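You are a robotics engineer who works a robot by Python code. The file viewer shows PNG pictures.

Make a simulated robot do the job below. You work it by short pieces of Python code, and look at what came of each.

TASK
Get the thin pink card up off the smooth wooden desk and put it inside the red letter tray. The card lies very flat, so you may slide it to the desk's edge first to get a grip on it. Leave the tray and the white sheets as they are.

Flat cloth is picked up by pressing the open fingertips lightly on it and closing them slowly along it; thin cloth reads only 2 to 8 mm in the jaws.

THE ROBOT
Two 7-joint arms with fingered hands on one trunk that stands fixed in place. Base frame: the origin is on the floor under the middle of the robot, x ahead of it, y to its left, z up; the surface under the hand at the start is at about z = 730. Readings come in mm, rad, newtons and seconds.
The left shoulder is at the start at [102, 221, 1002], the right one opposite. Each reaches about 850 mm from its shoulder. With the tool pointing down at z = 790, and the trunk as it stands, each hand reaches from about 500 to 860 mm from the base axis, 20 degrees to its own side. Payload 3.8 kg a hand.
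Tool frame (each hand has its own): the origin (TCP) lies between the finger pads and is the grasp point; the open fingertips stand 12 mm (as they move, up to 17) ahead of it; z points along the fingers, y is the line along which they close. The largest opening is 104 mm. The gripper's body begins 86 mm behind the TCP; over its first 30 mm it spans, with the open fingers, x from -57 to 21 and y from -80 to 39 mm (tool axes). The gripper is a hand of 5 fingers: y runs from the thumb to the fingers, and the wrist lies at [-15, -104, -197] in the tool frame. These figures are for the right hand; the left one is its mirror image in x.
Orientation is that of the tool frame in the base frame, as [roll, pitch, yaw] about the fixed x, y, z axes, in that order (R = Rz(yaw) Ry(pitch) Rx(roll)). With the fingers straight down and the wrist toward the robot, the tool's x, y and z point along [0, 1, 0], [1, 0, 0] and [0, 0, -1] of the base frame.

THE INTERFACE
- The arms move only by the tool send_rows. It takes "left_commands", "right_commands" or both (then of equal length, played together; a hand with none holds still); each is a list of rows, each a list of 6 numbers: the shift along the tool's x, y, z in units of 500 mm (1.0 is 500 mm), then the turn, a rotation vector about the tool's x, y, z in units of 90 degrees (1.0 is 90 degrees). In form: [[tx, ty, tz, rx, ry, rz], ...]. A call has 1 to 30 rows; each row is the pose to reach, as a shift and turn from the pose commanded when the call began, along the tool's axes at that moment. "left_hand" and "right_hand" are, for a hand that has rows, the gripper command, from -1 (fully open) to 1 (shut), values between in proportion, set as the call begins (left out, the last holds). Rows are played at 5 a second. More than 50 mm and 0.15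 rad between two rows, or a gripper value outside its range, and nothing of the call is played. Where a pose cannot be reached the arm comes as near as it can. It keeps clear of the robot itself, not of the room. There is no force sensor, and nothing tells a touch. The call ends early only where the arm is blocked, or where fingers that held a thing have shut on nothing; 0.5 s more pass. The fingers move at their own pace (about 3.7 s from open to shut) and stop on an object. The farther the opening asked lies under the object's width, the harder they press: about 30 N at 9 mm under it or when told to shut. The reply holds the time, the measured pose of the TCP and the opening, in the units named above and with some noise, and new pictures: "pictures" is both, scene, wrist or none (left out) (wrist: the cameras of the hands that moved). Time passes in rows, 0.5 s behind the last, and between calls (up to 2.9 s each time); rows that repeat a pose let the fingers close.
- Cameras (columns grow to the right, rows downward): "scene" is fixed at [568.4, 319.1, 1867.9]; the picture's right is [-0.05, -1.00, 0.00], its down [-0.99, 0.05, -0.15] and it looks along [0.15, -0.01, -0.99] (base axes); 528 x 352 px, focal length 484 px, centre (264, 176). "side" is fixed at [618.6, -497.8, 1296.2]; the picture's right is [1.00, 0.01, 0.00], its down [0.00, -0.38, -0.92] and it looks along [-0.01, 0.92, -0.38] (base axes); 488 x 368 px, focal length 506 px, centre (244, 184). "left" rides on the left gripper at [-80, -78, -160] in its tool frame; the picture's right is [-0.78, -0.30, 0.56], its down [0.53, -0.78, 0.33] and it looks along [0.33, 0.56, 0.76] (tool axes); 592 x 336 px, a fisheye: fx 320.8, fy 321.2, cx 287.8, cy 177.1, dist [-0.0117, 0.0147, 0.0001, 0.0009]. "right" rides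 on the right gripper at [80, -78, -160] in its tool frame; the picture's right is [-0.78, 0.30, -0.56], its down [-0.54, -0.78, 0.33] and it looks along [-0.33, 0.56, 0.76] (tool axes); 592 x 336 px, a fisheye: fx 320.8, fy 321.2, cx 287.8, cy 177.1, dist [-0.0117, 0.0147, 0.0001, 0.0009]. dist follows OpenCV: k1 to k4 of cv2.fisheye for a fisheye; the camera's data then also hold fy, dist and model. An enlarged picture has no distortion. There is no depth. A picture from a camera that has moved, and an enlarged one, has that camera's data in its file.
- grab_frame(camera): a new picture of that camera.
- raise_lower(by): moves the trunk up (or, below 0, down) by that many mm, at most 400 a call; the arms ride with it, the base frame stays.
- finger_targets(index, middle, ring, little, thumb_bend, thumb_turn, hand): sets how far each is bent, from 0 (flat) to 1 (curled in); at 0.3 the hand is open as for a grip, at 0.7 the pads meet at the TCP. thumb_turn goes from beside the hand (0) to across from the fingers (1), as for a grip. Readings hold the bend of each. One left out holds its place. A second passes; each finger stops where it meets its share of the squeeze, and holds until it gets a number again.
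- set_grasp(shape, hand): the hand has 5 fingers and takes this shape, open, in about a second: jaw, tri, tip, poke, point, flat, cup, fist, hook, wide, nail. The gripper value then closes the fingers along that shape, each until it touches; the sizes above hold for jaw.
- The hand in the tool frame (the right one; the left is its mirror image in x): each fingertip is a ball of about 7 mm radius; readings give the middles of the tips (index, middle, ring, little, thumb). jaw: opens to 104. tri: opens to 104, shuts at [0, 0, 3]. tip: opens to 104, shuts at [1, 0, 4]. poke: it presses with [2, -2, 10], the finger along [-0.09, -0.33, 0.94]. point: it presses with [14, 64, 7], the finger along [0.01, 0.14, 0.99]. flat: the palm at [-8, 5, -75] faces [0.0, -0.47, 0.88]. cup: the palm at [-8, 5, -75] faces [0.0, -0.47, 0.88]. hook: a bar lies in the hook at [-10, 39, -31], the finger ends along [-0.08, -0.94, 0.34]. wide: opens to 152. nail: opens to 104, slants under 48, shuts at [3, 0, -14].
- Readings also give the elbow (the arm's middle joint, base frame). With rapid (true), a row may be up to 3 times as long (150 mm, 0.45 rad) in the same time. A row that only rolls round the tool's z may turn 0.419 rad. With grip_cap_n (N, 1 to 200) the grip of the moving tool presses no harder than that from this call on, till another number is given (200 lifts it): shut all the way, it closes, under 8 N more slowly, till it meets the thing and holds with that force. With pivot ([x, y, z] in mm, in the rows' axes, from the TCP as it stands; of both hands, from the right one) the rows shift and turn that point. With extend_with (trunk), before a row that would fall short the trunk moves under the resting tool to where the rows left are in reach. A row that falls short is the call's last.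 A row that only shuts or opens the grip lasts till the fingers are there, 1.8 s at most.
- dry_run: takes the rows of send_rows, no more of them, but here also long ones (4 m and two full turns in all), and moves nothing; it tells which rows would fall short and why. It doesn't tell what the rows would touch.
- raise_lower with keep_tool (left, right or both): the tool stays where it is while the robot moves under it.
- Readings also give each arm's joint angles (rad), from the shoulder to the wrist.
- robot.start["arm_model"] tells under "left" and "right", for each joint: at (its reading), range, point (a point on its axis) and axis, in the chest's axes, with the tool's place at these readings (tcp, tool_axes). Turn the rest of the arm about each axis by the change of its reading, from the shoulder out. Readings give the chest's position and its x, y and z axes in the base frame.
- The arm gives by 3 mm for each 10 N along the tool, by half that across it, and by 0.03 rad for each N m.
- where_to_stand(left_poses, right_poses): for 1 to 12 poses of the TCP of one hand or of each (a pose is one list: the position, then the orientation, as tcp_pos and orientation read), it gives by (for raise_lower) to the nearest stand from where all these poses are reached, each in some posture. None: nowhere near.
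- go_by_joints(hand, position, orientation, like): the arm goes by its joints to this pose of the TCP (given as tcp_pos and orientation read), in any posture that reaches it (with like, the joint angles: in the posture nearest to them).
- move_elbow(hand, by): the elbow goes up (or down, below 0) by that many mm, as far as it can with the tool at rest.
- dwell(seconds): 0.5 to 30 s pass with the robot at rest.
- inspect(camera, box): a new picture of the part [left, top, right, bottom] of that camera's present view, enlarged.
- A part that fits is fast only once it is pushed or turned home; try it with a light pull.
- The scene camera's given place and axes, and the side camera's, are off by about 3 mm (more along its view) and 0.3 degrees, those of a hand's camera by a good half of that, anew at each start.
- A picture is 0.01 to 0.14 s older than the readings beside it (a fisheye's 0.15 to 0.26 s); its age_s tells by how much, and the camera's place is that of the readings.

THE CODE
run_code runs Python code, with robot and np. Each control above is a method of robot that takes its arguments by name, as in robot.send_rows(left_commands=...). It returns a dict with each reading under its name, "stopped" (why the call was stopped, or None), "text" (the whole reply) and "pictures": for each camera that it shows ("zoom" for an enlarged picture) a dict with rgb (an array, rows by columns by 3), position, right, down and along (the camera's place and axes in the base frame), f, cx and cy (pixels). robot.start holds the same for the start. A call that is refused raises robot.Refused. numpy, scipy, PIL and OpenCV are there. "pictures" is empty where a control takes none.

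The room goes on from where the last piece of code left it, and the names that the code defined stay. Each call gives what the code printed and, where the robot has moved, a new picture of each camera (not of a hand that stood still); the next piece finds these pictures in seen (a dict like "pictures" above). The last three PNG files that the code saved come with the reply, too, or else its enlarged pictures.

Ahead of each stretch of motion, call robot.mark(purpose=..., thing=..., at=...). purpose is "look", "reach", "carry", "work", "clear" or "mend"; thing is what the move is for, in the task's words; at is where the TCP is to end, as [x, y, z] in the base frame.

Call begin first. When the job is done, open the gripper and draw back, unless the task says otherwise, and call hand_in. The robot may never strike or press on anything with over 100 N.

Request:
begin()

```text
The code runs in /workdir/runs/start0.
time: 0.0
left_tcp_pos: [348.2, 414.6, 1077.9]
left_orientation: [3.142, 0.0, 1.569]
left_gripper_width: 103.9
left_shape: jaw
left_bend: [0.3, 0.3, 0.3, 0.3, 0.3, 0.97]
left_fingertips: [[-7.1, 57.9, 2.5], [11.4, 59.1, 3.8], [28.3, 60.7, 0.3], [43.7, 57.1, -19.1], [0.1, -59.1, 1.1]]
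left_joint angles: [0.009, 1.433, 1.428, 2.056, 1.723, -2.011, 0.386]
left_elbow: [100.3, 512.5, 989.1]
right_tcp_pos: [578.2, 41.6, 1061.5]
right_orientation: [-3.141, 0.0, 1.569]
right_gripper_width: 103.6
right_shape: jaw
right_bend: [0.3, 0.3, 0.3, 0.3, 0.3, 0.97]
right_fingertips: [[6.3, 58.3, 2.2], [-11.5, 59.1, 4.6], [-27.9, 58.7, 0.5], [-43.9, 56.6, -19.3], [0.1, -58.9, 1.9]]
right_joint angles: [2.244, 0.19, -1.227, 1.384, -1.922, 1.782, -2.037]
right_elbow: [373.1, -247.9, 1110.5]
trunk travel left (down, up): [-101.0, 356.0]
chest position: [64.5, 0.1, 1015.1]
chest axes: [[0.9463, -0.0004, -0.3233], [0.0004, 1.0, -0.0001], [0.3233, 0.0, 0.9463]]
at 0 s; pictures: scene, right, left, side
```

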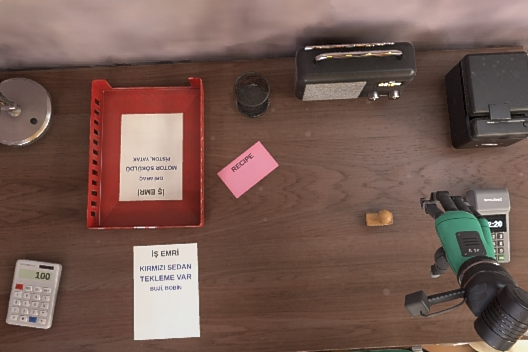

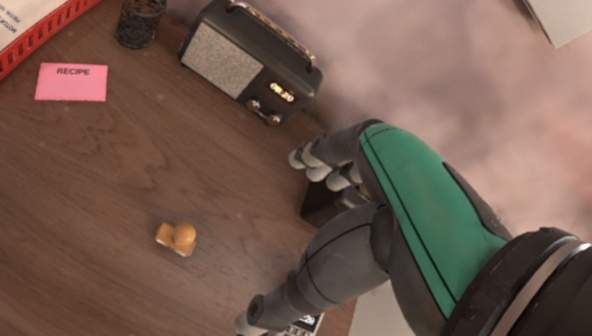

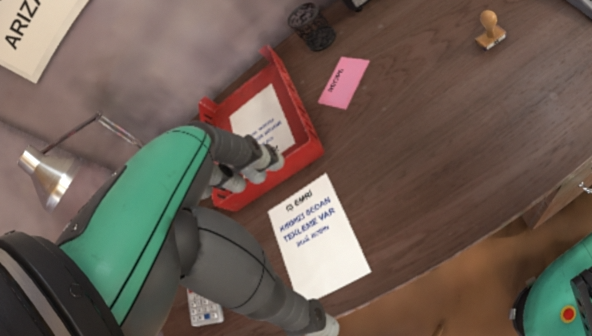

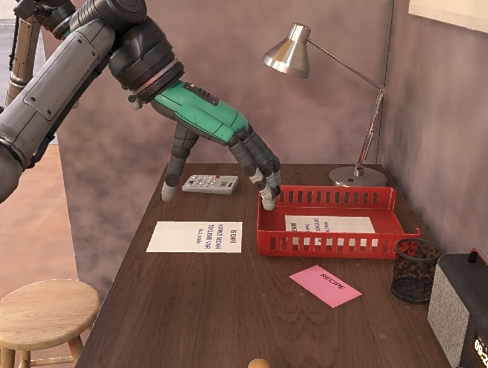

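```python
import numpy as np, cv2
from PIL import Image
from scipy.spatial.transform import Rotation as Ro
S=robot.start
print(S.keys())
for k,v in S['pictures'].items():
    print(k,{a:(b if a!='rgb' else b.shape) for a,b in v.items()})
print(S['arm_model'])
for k in ['scene','side','left']:
    im=S['pictures'][k]['rgb']
    Image.fromarray(im).resize((im.shape[1]*3,im.shape[0]*3),Image.LANCZOS).save(k+'.png')
```

```text
dict_keys(['stopped', 'text', 'time', 'left_tcp_pos', 'left_orientation', 'left_gripper_width', 'left_shape', 'left_bend', 'left_fingertips', 'left_joint angles', 'left_elbow', 'right_tcp_pos', 'right_orientation', 'right_gripper_width', 'right_shape', 'right_bend', 'right_fingertips', 'right_joint angles', 'right_elbow', 'trunk travel left (down, up)', 'chest position', 'chest axes', 'pictures', 'arm_model'])
scene {'position': array([ 568.4,  319.1, 1867.9]), 'right': array([-0.0547, -0.9985,  0.    ]), 'down': array([-0.9867,  0.054 , -0.1536]), 'along': array([ 0.1533, -0.0084, -0.9881]), 'f': 483.6, 'cx': 264.0, 'cy': 176.0, 'age_s': 0.079, 'rgb': (352, 528, 3)}
right {'position': array([ 499.4,  122. , 1221.7]), 'right': array([ 0.2944, -0.7771,  0.5563]), 'down': array([-0.778 , -0.5329, -0.3329]), 'along': array([ 0.5551, -0.3348, -0.7615]), 'f': 320.8, 'cx': 287.8, 'cy': 177.1, 'fy': 321.2, 'dist': array([-0.0117,  0.0147,  0.0001,  0.0009]), 'model': 'fisheye', 'age_s': 0.203, 'rgb': (336, 592, 3)}
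left {'position': array([ 269.1,  335.5, 1239.4]), 'right': array([-0.2986, -0.7757, -0.556 ]), 'down': array([-0.7754,  0.5369, -0.3326]), 'along': array([ 0.5565,  0.3318, -0.7617]), 'f': 320.8, 'cx': 287.8, 'cy': 177.1, 'fy': 321.2, 'dist': array([-0.0117,  0.0147,  0.0001,  0.0009]), 'model': 'fisheye', 'age_s': 0.175, 'rgb': (336, 592, 3)}
side {'position': array([ 618.6, -497.8, 1296.2]), 'right': array([0.9999, 0.0127, 0.    ]), 'down': array([ 0.0049, -0.384 , -0.9233]), 'along': array([-0.0117,  0.9232, -0.384 ]), 'f': 505.5, 'cx': 244.0, 'cy': 184.0, 'age_s': 0.074, 'rgb': (368, 488, 3)}
{'left': {'at': [0.00873, 1.43257, 1.42716, 2.05547, 1.72212, -2.0101, 0.38572], 'range': [[-1.15192, 2.96706], [-0.40143, 2.56563], [-2.56563, 2.56563], [0.03491, 2.51327], [-2.86234, 2.86234], [-2.00713, 2.00713], [-3.00197, 3.00197]], 'point': [[39.6, 151.9, 0.2], [39.6, 221.0, 0.2], [39.7, 307.7, -11.9], [43.9, 514.2, -10.9], [58.2, 506.3, 96.9], [84.6, 430.2, 304.9], [130.1, 430.2, 274.0]], 'axis': [[0.0, -1.0, -0.0001], [1.0, 0.0, 0.0091], [-0.0012, -0.9905, 0.1376], [0.9909, -0.0197, -0.1328], [-0.1182, 0.341, -0.9326], [-0.2122, -0.9262, -0.3117], [-0.8277, 0.0007, 0.5612]], 'slides': [False, False, False, False, False, False, False], 'tcp': [247.2, 415.1, 152.0], 'tool_axes': [[0.0011, 1.0, 0.0003], [0.9463, -0.0011, 0.3233], [0.3233, -0.0001, -0.9463]]}, 'right': {'at': [2.24432, 0.19024, -1.22749, 1.38405, -1.92178, 1.78233, -2.03645], 'range': [[-1.15192, 2.96706], [-0.40143, 2.56563], [-2.56563, 2.56563], [0.03491, 2.51327], [-2.86234, 2.86234], [-2.00713, 2.00713], [-3.00197, 3.00197]], 'point': [[39.6, -152.2, 0.2], [39.6, -221.2, 0.1], [106.9, -237.8, 53.8], [261.6, -249.1, 190.1], [292.0, -168.1, 256.4], [308.2, 26.7, 363.8], [353.7, 26.7, 333.0]], 'axis': [[0.0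, -1.0, -0.0001], [0.624, 0.0001, -0.7815], [0.7674, -0.1892, 0.6127], [-0.6373, -0.3307, 0.6961], [0.0729, 0.8734, 0.4816], [-0.5012, 0.4495, -0.7394], [0.8277, -0.0001, -0.5612]], 'slides': [False, False, False, False, False, False, False], 'tcp': [470.8, 41.7, 211.0], 'tool_axes': [[0.0004, 1.0, 0.0005], [0.9463, -0.0005, 0.3233], [0.3233, 0.0003, -0.9463]]}}
at 0 s; pictures: scene.png, side.png, left.png
```

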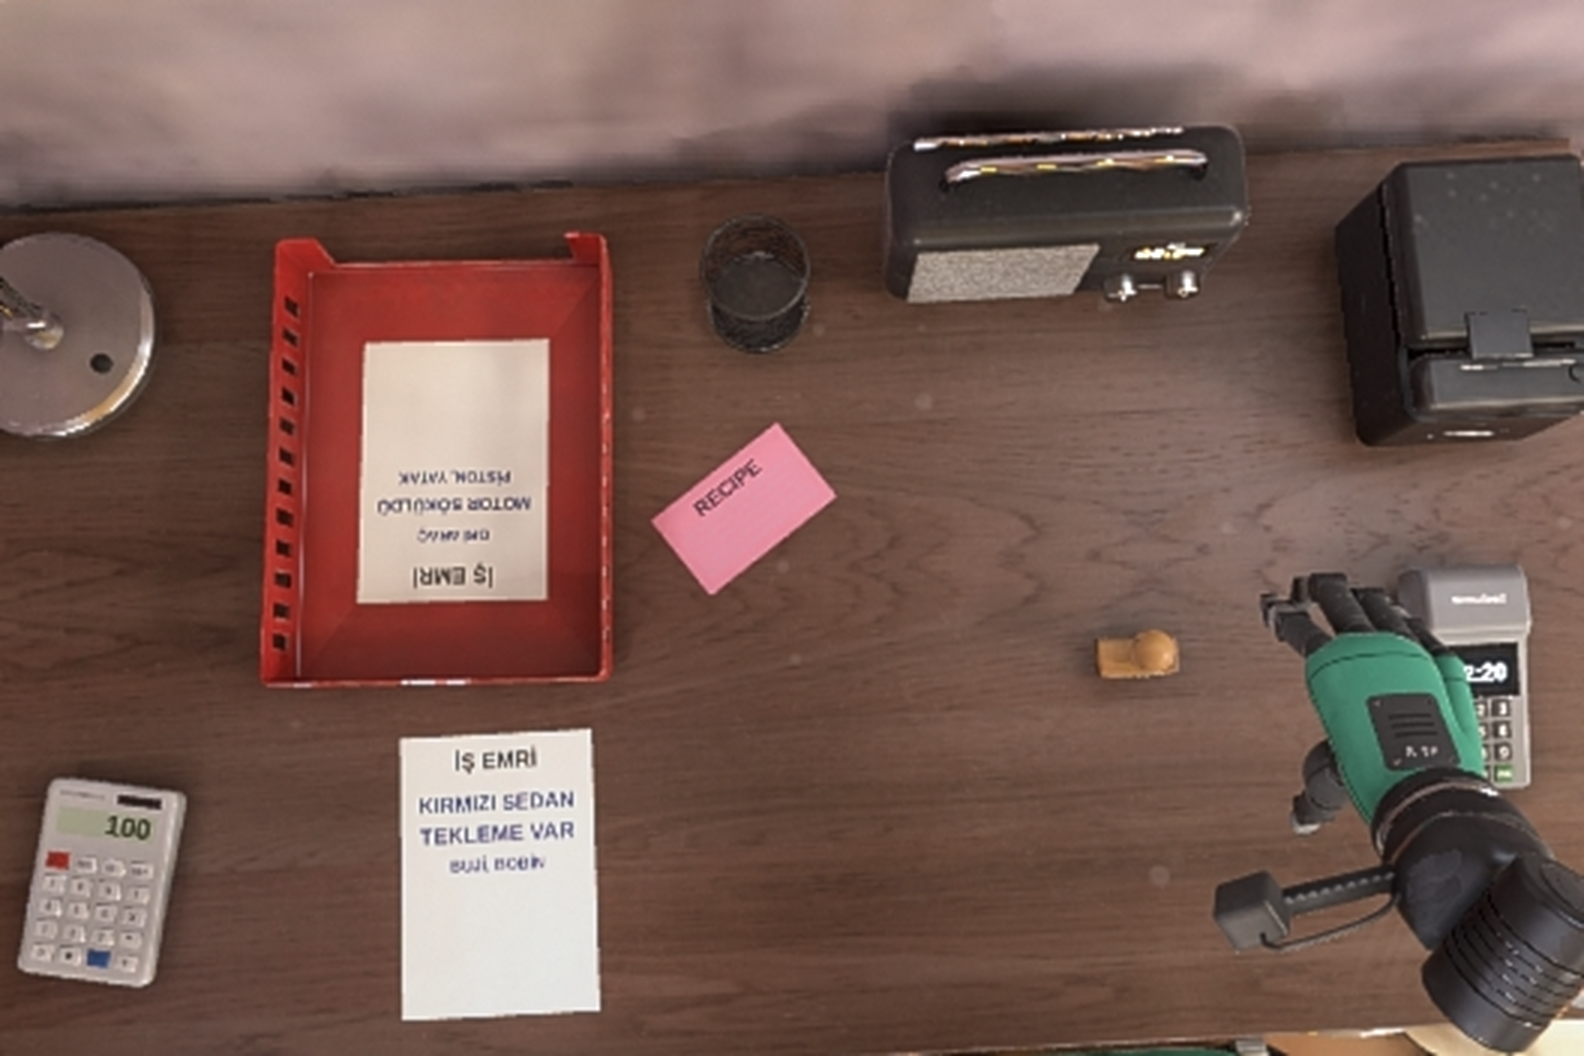

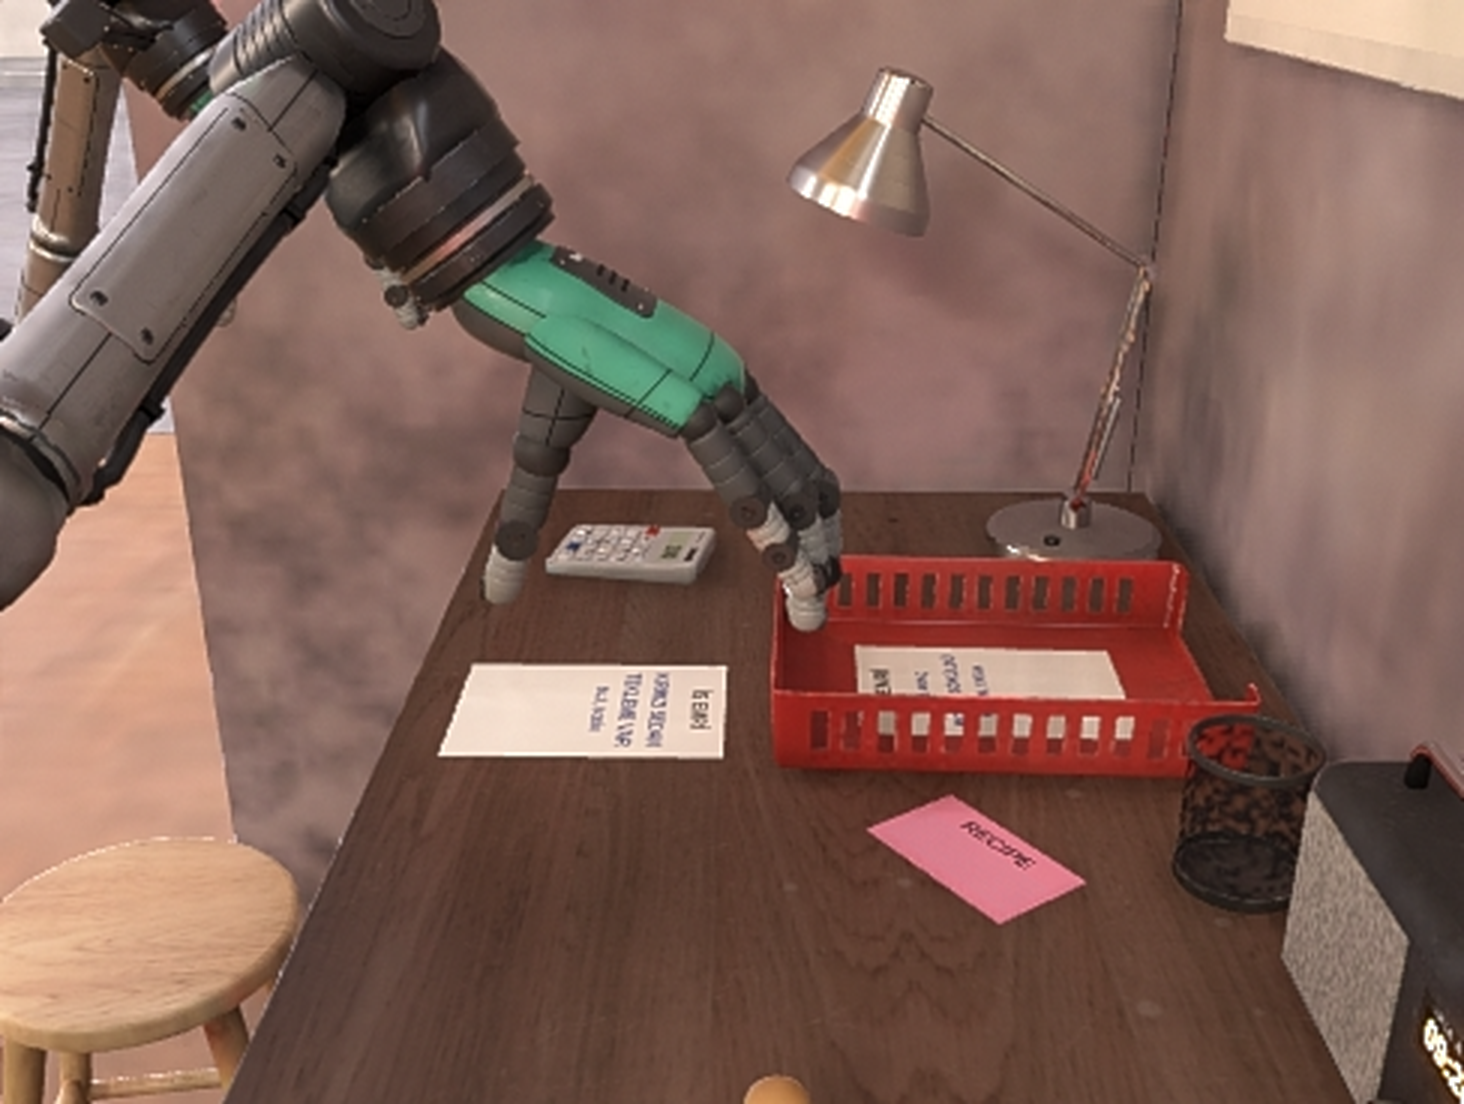

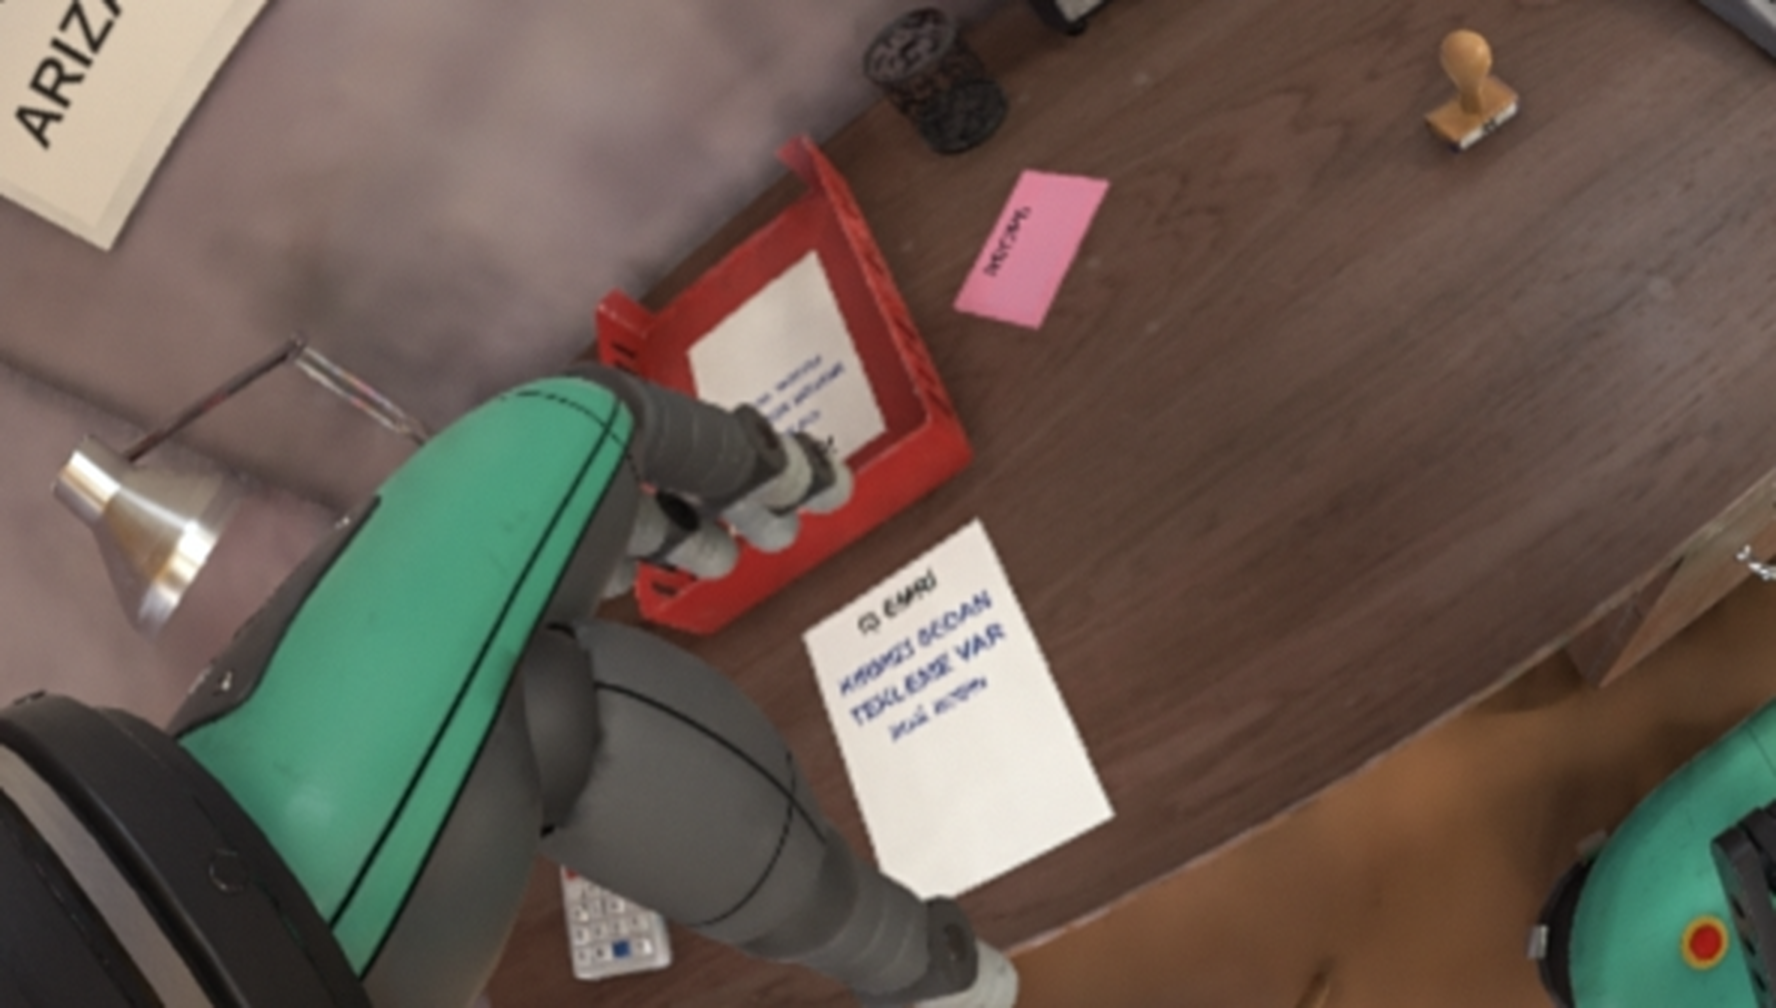

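```python
def ray(c,u,v):
    if c.get('model')=='fisheye':
        K=np.array([[c['f'],0,c['cx']],[0,c['fy'],c['cy']],[0,0,1.]])
        p=cv2.fisheye.undistortPoints(np.array([[[u,v]]],float),K,np.array(c['dist'],float))[0,0]
        x,y=p
    else:
        x=(u-c['cx'])/c['f']; y=(v-c['cy'])/c.get('fy',c['f'])
    d=np.array(c['along'])+x*np.array(c['right'])+y*np.array(c['down'])
    return np.array(c['position'],float),d/np.linalg.norm(d)
def onz(c,u,v,z):
    o,d=ray(c,u,v); return o+d*(z-o[2])/d[2]
def tri(rs):
    A=np.zeros((3,3));b=np.zeros(3)
    for o,d in rs:
        M=np.eye(3)-np.outer(d,d);A+=M;b+=M@o
    p=np.linalg.solve(A,b)
    return p,[round(float(np.linalg.norm(np.cross(p-o,d))),1) for o,d in rs]
def proj(c,P):
    q=np.array(P,float)-c['position']
    X=np.array([q@c['right'],q@c['down'],q@c['along']])
    if c.get('model')=='fisheye':
        K=np.array([[c['f'],0,c['cx']],[0,c['fy'],c['cy']],[0,0,1.]])
        return cv2.fisheye.projectPoints(X.reshape(1,1,3),np.zeros(3),np.zeros(3),K,np.array(c['dist'],float))[0][0,0]
    return np.array([c['cx']+c['f']*X[0]/X[2],c['cy']+c.get('fy',c['f'])*X[1]/X[2]])
def pinkmask(rgb):
    r,g,b=[rgb[...,i].astype(int) for i in range(3)]
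    return ((r>150)&(r-g>45)&(b-g>8)).astype(np.uint8)
def quad(c):
    m=pinkmask(c['rgb'])
    cs,_=cv2.findContours(m,cv2.RETR_EXTERNAL,cv2.CHAIN_APPROX_NONE)
    k=max(cs,key=cv2.contourArea)
    ap=cv2.approxPolyDP(k,0.04*cv2.arcLength(k,True),True)[:,0].astype(float)
    if len(ap)!=4: return ap
    pts=k[:,0].astype(float); L=[]
    for i in range(4):
        a,b=ap[i],ap[(i+1)%4]; t=(b-a); l=np.linalg.norm(t); t/=l; n=np.array([-t[1],t[0]])
        s=(pts-a)@t; e=(pts-a)@n
        q=pts[(s>.12*l)&(s<.88*l)&(abs(e)<max(3,.06*l))]
        mu=q.mean(0); w,v=np.linalg.eigh(np.cov(q.T)); n2=v[:,0]
        if n2@(mu-ap.mean(0))<0:n2=-n2
        L.append((n2,n2@mu+0.5))
    return np.array([np.linalg.solve(np.array([L[i-1][0],L[i][0]]),np.array([L[i-1][1],L[i][1]])) for i in range(4)])
np.set_printoptions(precision=1,suppress=True)
Z={}
for k,box in dict(scene=[200,130,300,210],side=[275,245,375,325],left=[300,40,400,120],right=[20,40,120,120]).items():
    r=robot.inspect(camera=k,box=box); c=r['pictures']['zoom']; Z[k]=c
    print(k,c['rgb'].shape,c['f'],c['cx'],c['cy'])
Q={}
for k,c in Z.items():
    q=quad(c); P=np.array([onz(c,*p,730) for p in q]); m=P.mean(0)
    o=np.argsort(np.arctan2(P[:,1]-m[1],P[:,0]-m[0])); Q[k]=q[o]; print(k,P[o],m)
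for i in range(4):
    print(tri([ray(Z[k],*Q[k][i]) for k in Z]), tri([ray(Z[k],*Q[k][i]) for k in ['scene','side']]),tri([ray(Z[k],*Q[k][i]) for k in ['left','right']]))
P0=S['pictures']
print('edge side',[onz(P0['side'],u/3,v/3,730) for u,v in [(500,492),(372,780),(225,1100)]])
print('edge left',[onz(P0['left'],u/3,v/3,730) for u,v in [(1010,953),(1300,803),(1560,645),(1770,470)]])
print('edge scene',[onz(P0['scene'],u/3,v/3,730) for u,v in [(900,1054),(1400,1030)]])
print('sheet',[onz(P0['scene'],u/3,v/3,730) for u,v in [(400,738),(592,729),(600,1010),(402,1020)]])
```

```text
scene (352, 528, 3) 2127.6 325.6 202.4
side (368, 488, 3) 2325.5 -128.6 -280.6
left (592, 592, 3) 1677.3 -64.6 847.0
right (592, 592, 3) 949.2 1147.4 683.6
scene [[768.9 273.  730. ]
 [831.  317.3 730. ]
 [757.2 420.8 730. ]
 [694.9 376.7 730. ]] [763. 347. 730.]
side [[772.3 273.8 730. ]
 [834.2 318.1 730. ]
 [760.7 421.  730. ]
 [698.5 377.2 730. ]] [766.4 347.5 730. ]
left [[773.2 277.1 730. ]
 [835.8 322.1 730. ]
 [760.9 426.1 730. ]
 [698.1 381.1 730. ]] [767.  351.6 730. ]
right [[772.5 275.4 730. ]
 [833.6 319.5 730. ]
 [760.  420.7 730. ]
 [697.9 378.2 730. ]] [766.  348.4 730. ]
(array([771.4, 274.9, 730.3]), [3.1, 1.3, 2.5, 0.8]) (array([770.5, 272.9, 730.4]), [1.6, 1.6]) (array([774.1, 276.5, 728.2]), [0.7, 0.7])
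(array([833.3, 319.4, 730.2]), [3.1, 1.4, 3.2, 0.1]) (array([832.5, 317.2, 730.4]), [1.5, 1.5]) (array([836.2, 321.3, 728.1]), [1.4, 1.4])
(array([759.8, 422.7, 729.3]), [3.0, 1.2, 3.6, 1.6]) (array([759. , 420.7, 730. ]), [1.7, 1.7]) (array([764.7, 426. , 723.9]), [1.7, 1.7])
(array([697.3, 378.6, 729.7]), [3.0, 1.4, 2.6, 0.7]) (array([696.7, 376.7, 730.2]), [1.8, 1.8]) (array([700.1, 380.8, 726.5]), [0.9, 0.9])
edge side [array([ 350. , 1028.1,  730. ]), array([349.7, 436.2, 730. ]), array([347. , 117.8, 730. ])]
edge left [array([340. , 566.4, 730. ]), array([341.7, 384. , 730. ]), array([338.3, 225.5, 730. ]), array([343.5,  68.5, 730. ])]
edge scene [array([341.1, 250.3, 730. ]), array([ 337.8, -127. ,  730. ])]
sheet [array([596.8, 622.3, 730. ]), array([595.6, 473.2, 730. ]), array([385.2, 474.2, 730. ]), array([386.1, 623.6, 730. ])]
at 0 s; pictures: 003_zoom.png, 004_zoom.png, 005_zoom.png
```

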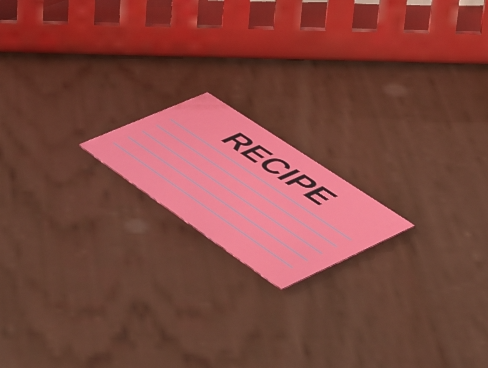

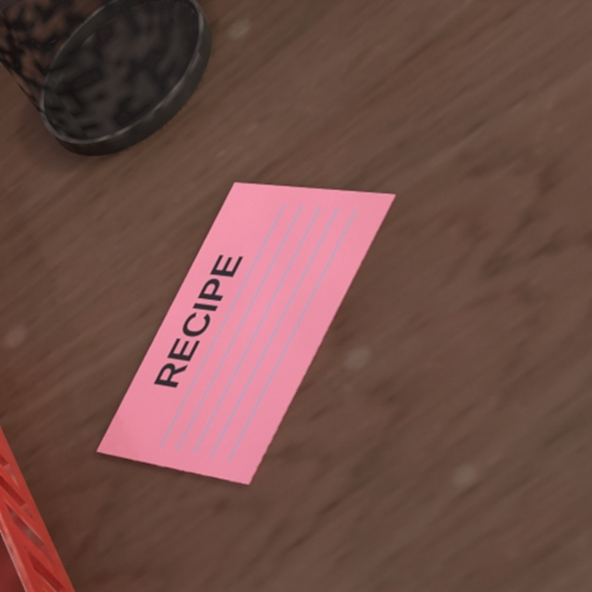

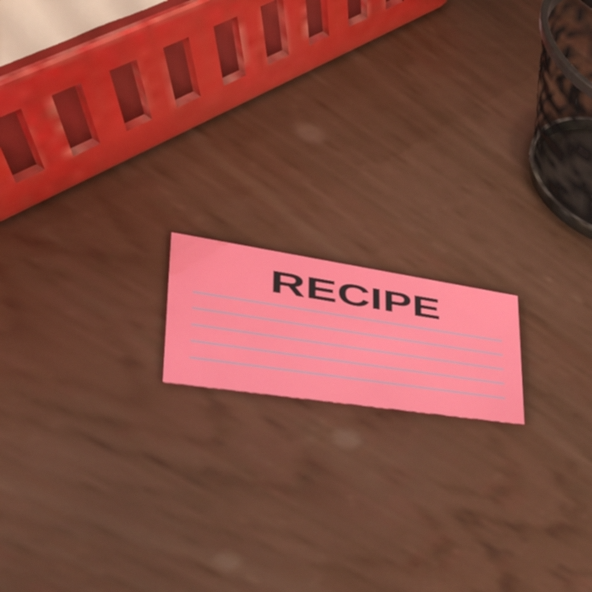

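```python
E={}
for n,(k,box) in dict(e_side=('side',[70,215,190,335]),e_left=('left',[380,200,520,320]),t_side=('side',[245,160,435,290])).items():
    r=robot.inspect(camera=k,box=box); E[n]=r['pictures']['zoom']
```

```text
at 0 s; pictures: 006_zoom.png, 007_zoom.png, 008_zoom.png
```

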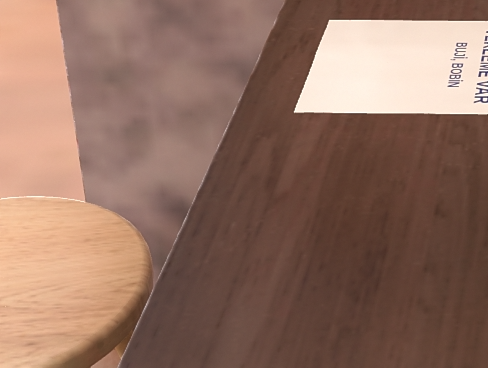

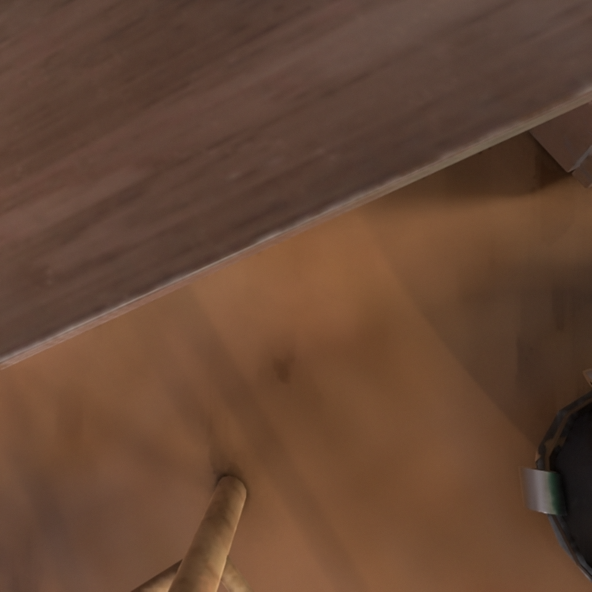

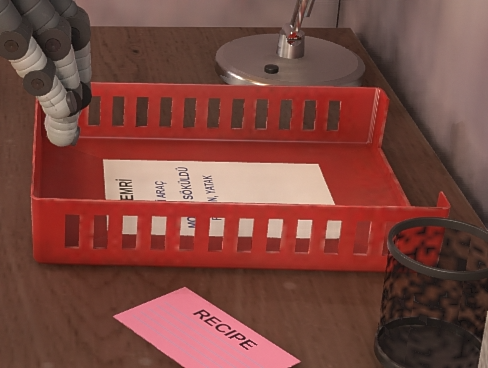

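```python
print('edge side',[onz(E['e_side'],u,v,730) for u,v in [(284,2),(200,184),(118,366)]])
print('sheet side',[onz(E['e_side'],u,v,730) for u,v in [(329,20),(294,112)]])
print('edge left',[onz(E['e_left'],u,v,730) for u,v in [(1,357),(200,268),(400,177),(590,88)]])
print('sheet left',[onz(P0['left'],u/3-.33,v/3-.33,730) for u,v in [(1114,815),(978,518),(803,635)]])
t=E['t_side']; sc=P0['scene']
for n,a,b in [('near right top',(32,198),(610,680)),('near left top',(37,83),(263,686)),('far right top',(447,209),(606,236)),('far left top',(385,89),(277,241)),('sheet nl',(103,160),(357,603)),('sheet fl',(319,164),(365,343))]:
    print(n,tri([ray(t,*a),ray(sc,b[0]/3-.33,b[1]/3-.33)]))
print('lamp head',tri([ray(P0['side'],860/3,200/3),ray(P0['left'],185/3,565/3)]))
print('stool foot',onz(E['e_left'],232,485,0),'seat@450',onz(P0['side'],45,310,450))
AM=S['arm_model']['left']
cp=np.array(S['chest position']); cR=np.array(S['chest axes']).T
def fk(q,cp=cp,cR=cR,allp=False):
    R=np.eye(3);t=np.zeros(3);pts=[]
    for i in range(7):
        p=np.array(AM['point'][i]);a=np.array(AM['axis'][i]);a=a/np.linalg.norm(a)
        pts.append(cp+cR@(R@p+t))
        Ri=Ro.from_rotvec(a*(q[i]-AM['at'][i])).as_matrix()
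        t=R@(p-Ri@p)+t;R=R@Ri
    P=cp+cR@(R@np.array(AM['tcp'])+t);M=cR@R@np.array(AM['tool_axes']).T
    return (P,M,np.array(pts)) if allp else (P,M)
from scipy.optimize import least_squares
rg=np.array(AM['range'])
def ik(P,M,q0,w=2.,**kw):
    def f(q):
        p,m=fk(q,**kw)
        return np.r_[p-P,300*Ro.from_matrix(m@M.T).as_rotvec(),w*(q-q0)]
    s=least_squares(f,np.clip(q0,rg[:,0]+.03,rg[:,1]-.03),bounds=(rg[:,0]+.02,rg[:,1]-.02))
    return s.x,np.linalg.norm(s.fun[:6])
def Rdown(yaw,tilt=0):
    a=np.radians(yaw);t=np.radians(tilt);d=np.array([np.cos(a),np.sin(a),0]);up=np.array([0,0,1.])
    z=-up*np.cos(t)+d*np.sin(t);y=d*np.cos(t)+up*np.sin(t)
    return np.c_[np.cross(y,z),y,z]
def Rsup(yaw,dip=0):
    a=np.radians(yaw);t=np.radians(dip);d=np.array([np.cos(a),np.sin(a),0]);up=np.array([0,0,1.])
    z=d*np.cos(t)-up*np.sin(t);y=-up*np.cos(t)-d*np.sin(t)
    return np.c_[np.cross(y,z),y,z]
q0=np.array(AM['at'])
np.set_printoptions(precision=2,suppress=True,linewidth=160)
def show(n,P,M,q):
    q,e=ik(np.array(P,float),M,q); pts=fk(q,allp=True)[2]
    print(n,q,'err %.1f'%e,'elbow',pts[3].round(),'wrist',pts[5].round()); return q
for yaw in [0,-20,-40]:
    qa=show('card %d'%yaw,[760,349,741],Rdown(yaw),q0)
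    qb=show('edge %d'%yaw,[360,349,741],Rdown(yaw),q0)
qs=np.array([0,1.0,.5,2,0,0,-1.])
for yaw in [0,-20,-40,-55]:
    for qi in [qs,np.array([0,1.2,.5,2,1.7,-1,-2.7]),np.array([0,1.2,.5,2,1.7,-1,2.9]),np.array([-.5,.5,0,2,0,-.5,2.])]:
        show('sup %d'%yaw,[320,370,731],Rsup(yaw,5),qi)
    show('pro %d'%yaw,[320,370,731],Rdown(yaw,85),qs)
```

```text
edge side [array([348.1, 651.2, 730. ]), array([346.2, 377.8, 730. ]), array([346.1, 194.3, 730. ])]
sheet side [array([390.9, 618.9, 730. ]), array([390.6, 472.5, 730. ])]
edge left [array([343. , 488.1, 730. ]), array([341.9, 374.4, 730. ]), array([341.6, 276.6, 730. ]), array([342.2, 195.5, 730. ])]
sheet left [array([386.5, 478.6, 730. ]), array([598.9, 479. , 730. ]), array([598.5, 629.1, 730. ])]
near right top (array([632.4, 450.7, 795.4]), [2.6, 2.6])
near left top (array([641.5, 707.7, 790.2]), [1.7, 1.7])
far right top (array([972.7, 442. , 792.3]), [0.1, 0.1])
far left top (array([986.7, 697.4, 789.3]), [3.0, 3.0])
sheet nl (array([706.5, 655.5, 730. ]), [1.7, 1.7])
sheet fl (array([917.3, 646.8, 731.1]), [1.5, 1.5])
lamp head (array([ 719.6,  924.1, 1061.6]), [3.5, 3.5])
stool foot [232.2 525.3   0. ] seat@450 [ 61.8 635.5 450. ]
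card 0 [-1.13  2.41  1.12  0.98  1.67 -0.68  0.3 ] err 0.1 elbow [ 337.  397. 1015.] wrist [655. 364. 938.]
edge 0 [-0.52  0.73  0.83  2.49  1.02 -1.25  0.2 ] err 30.8 elbow [-36. 433. 854.] wrist [280. 391. 934.]
card -20 [-1.13  2.47  1.02  0.79  2.27 -0.7  -0.48] err 0.2 elbow [ 347.  383. 1014.] wrist [667. 399. 938.]
edge -20 [-0.5   0.66  0.87  2.49  1.22 -1.28 -0.22] err 4.2 elbow [-44. 418. 841.] wrist [270. 403. 938.]
card -40 [-1.13  2.55  0.87  0.61  2.75 -0.88 -1.08] err 13.9 elbow [ 357.  366. 1011.] wrist [673. 423. 940.]
edge -40 [-0.4   0.7   0.85  2.38  1.43 -1.4  -0.58] err 0.0 elbow [-23. 426. 834.] wrist [290. 428. 938.]
sup 0 [-1.13  0.47  0.62  2.49  0.6  -0.27 -2.98] err 51.3 elbow [-146.  369.  951.] wrist [147. 373. 802.]
sup 0 [-1.13  0.47  0.62  2.49  0.6  -0.27 -2.98] err 51.3 elbow [-146.  369.  951.] wrist [148. 373. 802.]
sup 0 [-0.92  0.09  0.74  2.49  1.29 -0.64  2.44] err 44.2 elbow [-165.  268.  891.] wrist [130. 394. 816.]
sup 0 [-0.84  0.    0.76  2.49  1.27 -0.75  2.39] err 44.2 elbow [-158.  242.  867.] wrist [130. 394. 816.]
pro 0 [-0.82  0.46  0.26  1.97  0.51  1.25  0.04] err 0.0 elbow [-122.  358.  872.] wrist [114. 385. 644.]
sup -20 [-1.13  0.34  0.9   2.49 -1.46  0.65 -0.96] err 3.3 elbow [-162.  340.  955.] wrist [139. 423. 850.]
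sup -20 [-1.13  0.67  0.62  2.49  0.56 -0.3  -2.98] err 80.6 elbow [-112.  416.  955.] wrist [178. 366. 806.]
sup -20 [-0.9   0.16  0.9   2.49  1.54 -0.92  2.19] err 3.2 elbow [-159.  290.  888.] wrist [139. 423. 850.]
sup -20 [-0.8   0.08  0.91  2.49  1.49 -1.03  2.19] err 3.2 elbow [-152.  269.  863.] wrist [139. 423. 850.]
pro -20 [-0.83  0.71  0.29  1.82  0.44  1.39  0.3 ] err 0.0 elbow [-85. 417. 889.] wrist [132. 454. 644.]
sup -40 [-1.13  0.54  1.    2.31 -1.14  0.87 -1.33] err 0.0 elbow [-132.  393.  961.] wrist [167. 479. 852.]
sup -40 [-1.13  0.9   0.52  2.34  0.42 -0.07 -2.98] err 134.8 elbow [-64. 459. 958.] wrist [188. 376. 763.]
sup -40 [-0.73  0.3   0.98  2.31  1.7  -1.25  1.94] err 0.0 elbow [-127.  331.  856.] wrist [167. 479. 852.]
sup -40 [-0.64  0.24  0.99  2.31  1.65 -1.35  1.95] err 0.0 elbow [-118.  315.  833.] wrist [167. 479. 852.]
pro -40 [-0.75  0.94  0.24  1.64  0.38  1.58  0.51] err 0.0 elbow [-31. 461. 898.] wrist [172. 514. 644.]
sup -55 [-1.13  0.72  1.04  2.17 -1.01  1.04 -1.54] err 0.0 elbow [-98. 433. 965.] wrist [200. 515. 852.]
sup -55 [-1.13  0.72  1.04  2.17 -1.01  1.04 -1.54] err 0.1 elbow [-98. 433. 965.] wrist [200. 515. 852.]
sup -55 [-0.63  0.45  0.97  2.17  1.78 -1.45  1.78] err 0.0 elbow [-95. 370. 844.] wrist [200. 515. 852.]
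sup -55 [-0.54  0.39  0.98  2.17  1.71 -1.55  1.8 ] err 0.0 elbow [-86. 354. 821.] wrist [200. 515. 852.]
pro -55 [-0.59  1.11  0.09  1.49  0.34  1.75  0.64] err 0.0 elbow [ 18. 483. 901.] wrist [214. 547. 644.]
at 0 s; pictures: none, as the robot has not moved
```

```python
from scipy.spatial.transform import Slerp, RotationSpline
from scipy.interpolate import CubicSpline, PchipInterpolator
def pose(r): return np.array(r['left_tcp_pos'],float),Ro.from_euler('xyz',r['left_orientation']).as_matrix()
print(fk(q0))
CMD=[np.array([348.0,414.9,1078.3]),Rdown(0)]
def torow(P,M,base=None):
    p,m=base or CMD
    return [float(v) for v in np.r_[m.T@(np.array(P)-p)/500,Ro.from_matrix(m.T@M).as_rotvec()/(np.pi/2)]]
tipL=np.array([2.5,46,7.])
def attip(T,M): return np.array(T,float)-M@tipL,M
A=attip([770,349,760],Rdown(-26,-5)); B=attip([770,349,737],Rdown(-26,-5)); C=attip([363,362,737],Rdown(-26,-15))
q=show('A',*A,np.array([.5,1,1,1.2,1,-1.5,.3])); q=show('B',*B,q); qC=show('C',*C,q)
G=(np.array([322,385,731.]),Rsup(-42,6)); PG=(G[0]-45*np.array([.743,-.669,0]),G[1])
qG=show('PG',*PG,qC+np.array([0,0,0,0,0,0,2.5])); show('G',*G,qG)
T=(np.array([745,570,810.]),Rsup(0,45)); show('T',*T,qG)
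print('flip',Ro.from_matrix(C[1].T@G[1]).as_rotvec())
L=(C[0]+[0,0,40],C[1]); qL=show('L',*L,qC)
mid=[fk(qL+(qG-qL)*s) for s in (.25,.5,.75)]
print([m[0] for m in mid])
path=[A,B,C,L]+mid+[PG,G,(G[0]+[0,0,90],Rsup(-40,10)),(np.array([700,560,880.]),Rsup(-5,35)),T]
r=robot.dry_run(left_commands=[torow(*p) for p in path]); print(r['text'])
```

```text
(array([ 347.73,  415.1 , 1078.98]), array([[ 0.,  1., -0.],
       [ 1., -0., -0.],
       [-0.,  0., -1.]]))
A [ 1.37  0.4  -0.03  0.85  0.59 -1.48 -0.66] err 0.1 elbow [350. 333. 892.] wrist [657. 418. 977.]
B [ 1.34  0.39 -0.02  0.84  0.59 -1.44 -0.68] err 0.0 elbow [347. 331. 884.] wrist [657. 418. 954.]
C [-0.02  0.48  0.8   2.45  1.06 -1.99 -0.41] err 0.1 elbow [ 37. 375. 761.] wrist [285. 414. 973.]
PG [-0.13  0.05  1.25  2.17  1.4  -1.97  1.82] err 0.0 elbow [-18. 264. 738.] wrist [141. 528. 856.]
G [-0.09  0.01  1.14  2.25  1.33 -1.92  1.89] err 0.0 elbow [ -6. 252. 732.] wrist [174. 498. 856.]
T [ 1.81  0.53  0.02  0.19  0.1  -1.5   2.63] err 36.2 elbow [ 356.  368. 1009.] wrist [ 641.  532. 1018.]
flip [ 0.23 -2.21 -1.89]
L [-0.03  0.65  0.87  2.46  1.25 -1.99 -0.26] err 0.0 elbow [ 42. 416. 791.] wrist [ 285.  414. 1013.]
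[array([315.29, 370.39, 783.83]), array([312.95, 372.87, 774.59]), array([307.54, 389.87, 759.44])]
left hand would fall short: row 12 (row 12: joint 1 at its end (1 is at the shoulder); short by 54.0 mm and 3.997 rad; no clear posture reaches the last pose from here; with extend_with the robot looks for a place from which the rows are in reach)
left fingertips at the last pose, as now bent (base frame): [[705.0, 576.0, 767.0], [705.0, 559.0, 766.0], [702.0, 542.0, 768.0], [690.0, 527.0, 783.0], [787.0, 570.0, 851.0]]
at 0 s; pictures: scene, side
```

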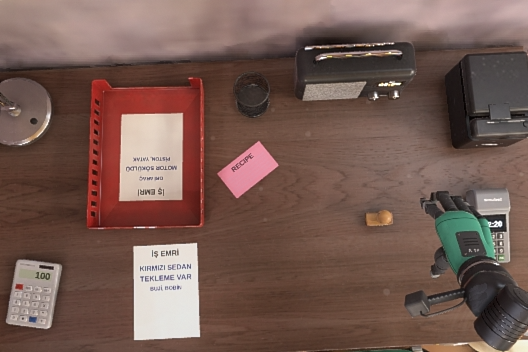

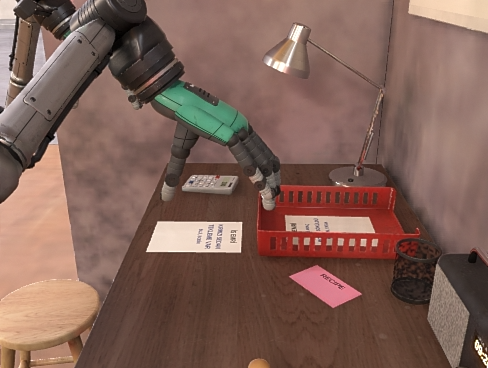

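```python
def dvec(y): return np.array([np.cos(np.radians(y)),np.sin(np.radians(y)),0])
for gy in [-15,-30]:
    G=(np.array([320,385,731.]),Rdown(gy,87)); PG=(G[0]-50*dvec(gy),G[1])
    M1=(np.array([300,395,790.]),Rdown(-26,10)); M2=(np.array([265,410,775.]),Rdown(-26,50))
    path=[A,B,C,M1,M2,PG,G,(G[0]+[0,0,70],Rdown(gy,80)),(np.array([400,430,900.]),Rdown(gy+10,50)),(np.array([740,560,900.]),Rdown(25,38)),(np.array([780,575,815.]),Rdown(35,38)),(np.array([760,560,770.]),Rdown(35,15))]
    r=robot.dry_run(left_commands=[torow(*p) for p in path]); print(r['text'])
    q=np.array([-0.4,0.7,0.85,2.38,1.43,-1.4,-0.58])
    for i,p in enumerate(path[2:]): q=show(str(i+3),*p,q)
print(r.keys())
```

```text
left hand would fall short: row 6, 10 (row 6: the arm would meet the robot's body; short by 4.0 mm and 0.052 rad; another posture of the arm reaches the last pose; with extend_with the robot looks for a place from which the rows are in reach)
left fingertips at the last pose, as now bent (base frame): [[809.0, 587.0, 782.0], [800.0, 602.0, 782.0], [791.0, 616.0, 786.0], [776.0, 624.0, 803.0], [713.0, 527.0, 753.0]]
3 [-0.45  0.77  0.95  2.45  1.31 -1.6  -0.25] err 0.0 elbow [-20. 443. 854.] wrist [285. 414. 973.]
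4 [-0.39  0.32  1.23  2.47  1.59 -1.55 -0.66] err 0.0 elbow [-66. 340. 794.] wrist [183. 469. 966.]
5 [-0.15 -0.11  1.38  2.15  2.03 -1.66 -1.24] err 0.0 elbow [-29. 218. 740.] wrist [ 75. 519. 822.]
6 [ 0.12 -0.35  1.42  1.77  2.3  -1.79 -1.64] err 0.0 elbow [ 47. 149. 723.] wrist [ 80. 465. 637.]
7 [ 0.18 -0.38  1.35  1.8   2.21 -1.72 -1.68] err 0.0 elbow [ 68. 140. 723.] wrist [128. 452. 637.]
8 [ 0.02 -0.38  1.27  2.11  2.22 -1.49 -1.51] err 0.0 elbow [ 26. 139. 731.] wrist [119. 455. 732.]
9 [ 0.15  0.05  1.21  2.47  1.43 -1.3  -0.63] err 0.0 elbow [ 61. 265. 715.] wrist [184. 464. 947.]
10 [ 1.16  0.24  0.55  1.36  0.05 -0.89 -0.3 ] err 0.1 elbow [326. 305. 832.] wrist [549. 488. 991.]
11 [ 1.22  0.17  0.61  1.03 -0.33 -0.54 -0.05] err 0.0 elbow [339. 287. 842.] wrist [604. 470. 906.]
12 [ 1.37  0.23  0.61  0.83 -0.41 -0.9  -0.02] err 0.0 elbow [356. 305. 882.] wrist [627. 485. 934.]
every row is in reach
left fingertips at the last pose, as now bent (base frame): [[809.0, 587.0, 782.0], [800.0, 602.0, 782.0], [791.0, 616.0, 786.0], [776.0, 624.0, 803.0], [713.0, 527.0, 753.0]]
3 [-0.45  0.77  0.95  2.45  1.31 -1.6  -0.25] err 0.0 elbow [-20. 443. 854.] wrist [285. 414. 973.]
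4 [-0.39  0.32  1.23  2.47  1.59 -1.55 -0.66] err 0.0 elbow [-66. 340. 794.] wrist [183. 469. 966.]
5 [-0.15 -0.11  1.38  2.15  2.03 -1.66 -1.24] err 0.0 elbow [-29. 218. 740.] wrist [ 75. 519. 822.]
6 [ 0.12 -0.14  1.34  1.6   2.32 -1.92 -1.52] err 0.0 elbow [ 49. 210. 714.] wrist [109. 524. 637.]
7 [ 0.18 -0.2   1.27  1.66  2.24 -1.85 -1.55] err 0.0 elbow [ 66. 191. 713.] wrist [152. 499. 637.]
8 [ 0.13 -0.21  1.29  1.97  2.21 -1.71 -1.34] err 0.0 elbow [ 52. 188. 715.] wrist [144. 504. 732.]
9 [ 0.18  0.22  1.21  2.27  1.68 -1.44 -0.73] err 0.0 elbow [ 70. 312. 725.] wrist [200. 519. 947.]
10 [ 1.14  0.26  0.52  1.36  0.06 -0.89 -0.26] err 0.1 elbow [322. 312. 830.] wrist [549. 488. 991.]
11 [ 1.2   0.19  0.58  1.03 -0.32 -0.55 -0.01] err 0.0 elbow [336. 292. 840.] wrist [604. 470. 906.]
12 [ 1.36  0.25  0.58  0.83 -0.38 -0.91  0.  ] err 0.0 elbow [354. 308. 880.] wrist [627. 485. 934.]
dict_keys(['stopped', 'text', 'every row is in reach', 'left fingertips at the last pose, as now bent (base frame)', 'pictures'])
at 0 s; pictures: scene, side
```

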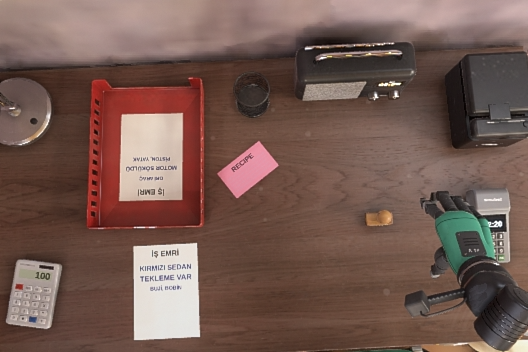

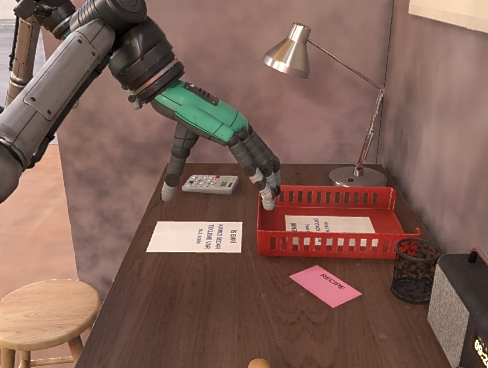

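```python
def ease(n):
    s=np.arange(1,n+1)/n
    return 0.5-0.5*np.cos(np.pi*s)
def spline(wps,n,start=None):
    w=[tuple(start or CMD)]+list(wps)
    P=np.array([x[0] for x in w],float);R=Ro.from_matrix(np.array([x[1] for x in w]))
    d=[np.hypot(np.linalg.norm(P[i+1]-P[i]),250*(R[i].inv()*R[i+1]).magnitude()) for i in range(len(w)-1)]
    u=np.r_[0,np.cumsum(d)];u/=u[-1]
    s=np.clip(ease(n),0,1)
    return list(zip(PchipInterpolator(u,P)(s),(RotationSpline(u,R) if len(w)>2 else Slerp(u,R))(s).as_matrix()))
def steps(ps):
    w=[tuple(CMD)]+list(ps)
    return max(np.linalg.norm(w[i+1][0]-w[i][0]) for i in range(len(ps))),max(Ro.from_matrix(w[i][1].T@w[i+1][1]).magnitude() for i in range(len(ps)))
def report(r):
    p,m=pose(r)
    print('t',r['time'],'stopped',r['stopped'],'tcp',p,'d',p-CMD[0],'drot(mrad)',1000*Ro.from_matrix(m@CMD[1].T).as_rotvec(),'w',r['left_gripper_width'])
    print(' bend',r['left_bend'],'tips',r['left_fingertips']); print(' tips base',(p+np.array(r['left_fingertips'])@m.T).round(1).tolist())
    print(' q',r['left_joint angles'],'elbow',r['left_elbow'],'chest',r['chest position'])
def play(ps,**kw):
    global CMD,last
    r=robot.send_rows(left_commands=[torow(*p) for p in ps],**kw)
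    CMD=[np.array(ps[-1][0],float),ps[-1][1]]; last=r; report(r)
    if r['stopped']: print(r['text'])
    return r
M=Rdown(-26,-5)
A=attip([771,349,750],M)
ps=spline([(np.array([660,378,860.]),Rdown(-21,-4)),A],22); print(steps(ps))
print(robot.dry_run(left_commands=[torow(*p) for p in ps])['text'])
robot.mark(purpose='reach',thing='pink card',at=[float(v) for v in attip([771,349,736],M)[0]])
r=play(ps,left_hand=-0.5)
z1=robot.inspect(camera='side',box=[265,235,375,320])['pictures']['zoom']
z2=robot.inspect(camera='left',box=[190,80,390,280])['pictures']['zoom']
```

```text
(np.float64(35.614095706049675), 0.035582916552391534)
every row is in reach
left fingertips at the last pose, as now bent (base frame): [[777.0, 336.0, 753.0], [786.0, 351.0, 752.0], [794.0, 365.0, 756.0], [800.0, 379.0, 775.0], [675.0, 392.0, 764.0]]
t 5.0 stopped None tcp [727.5 366.6 759.5] d [-1.77  0.03 -1.48] drot(mrad) [-3.43 -0.18 -3.01] w 77.4
 bend [0.4, 0.4, 0.4, 0.42, 0.4, 0.99] tips [[-6.0, 45.7, 4.5], [10.3, 46.4, 4.1], [26.4, 46.5, -0.2], [43.3, 46.6, -15.5], [0.8, -47.2, 2.9]]
 tips base [[765.4, 341.3, 751.1], [773.2, 355.6, 751.4], [780.7, 369.8, 755.6], [789.5, 384.4, 770.8], [685.4, 388.2, 760.6]]
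 q [-1.098, 2.391, 1.101, 0.841, 2.192, -0.874, -0.555] elbow [334.3, 400.8, 1023.3] chest [64.5, 0.2, 1015.0]
at 5 s; pictures: scene, left, side, 016_zoom.png, 017_zoom.png
```

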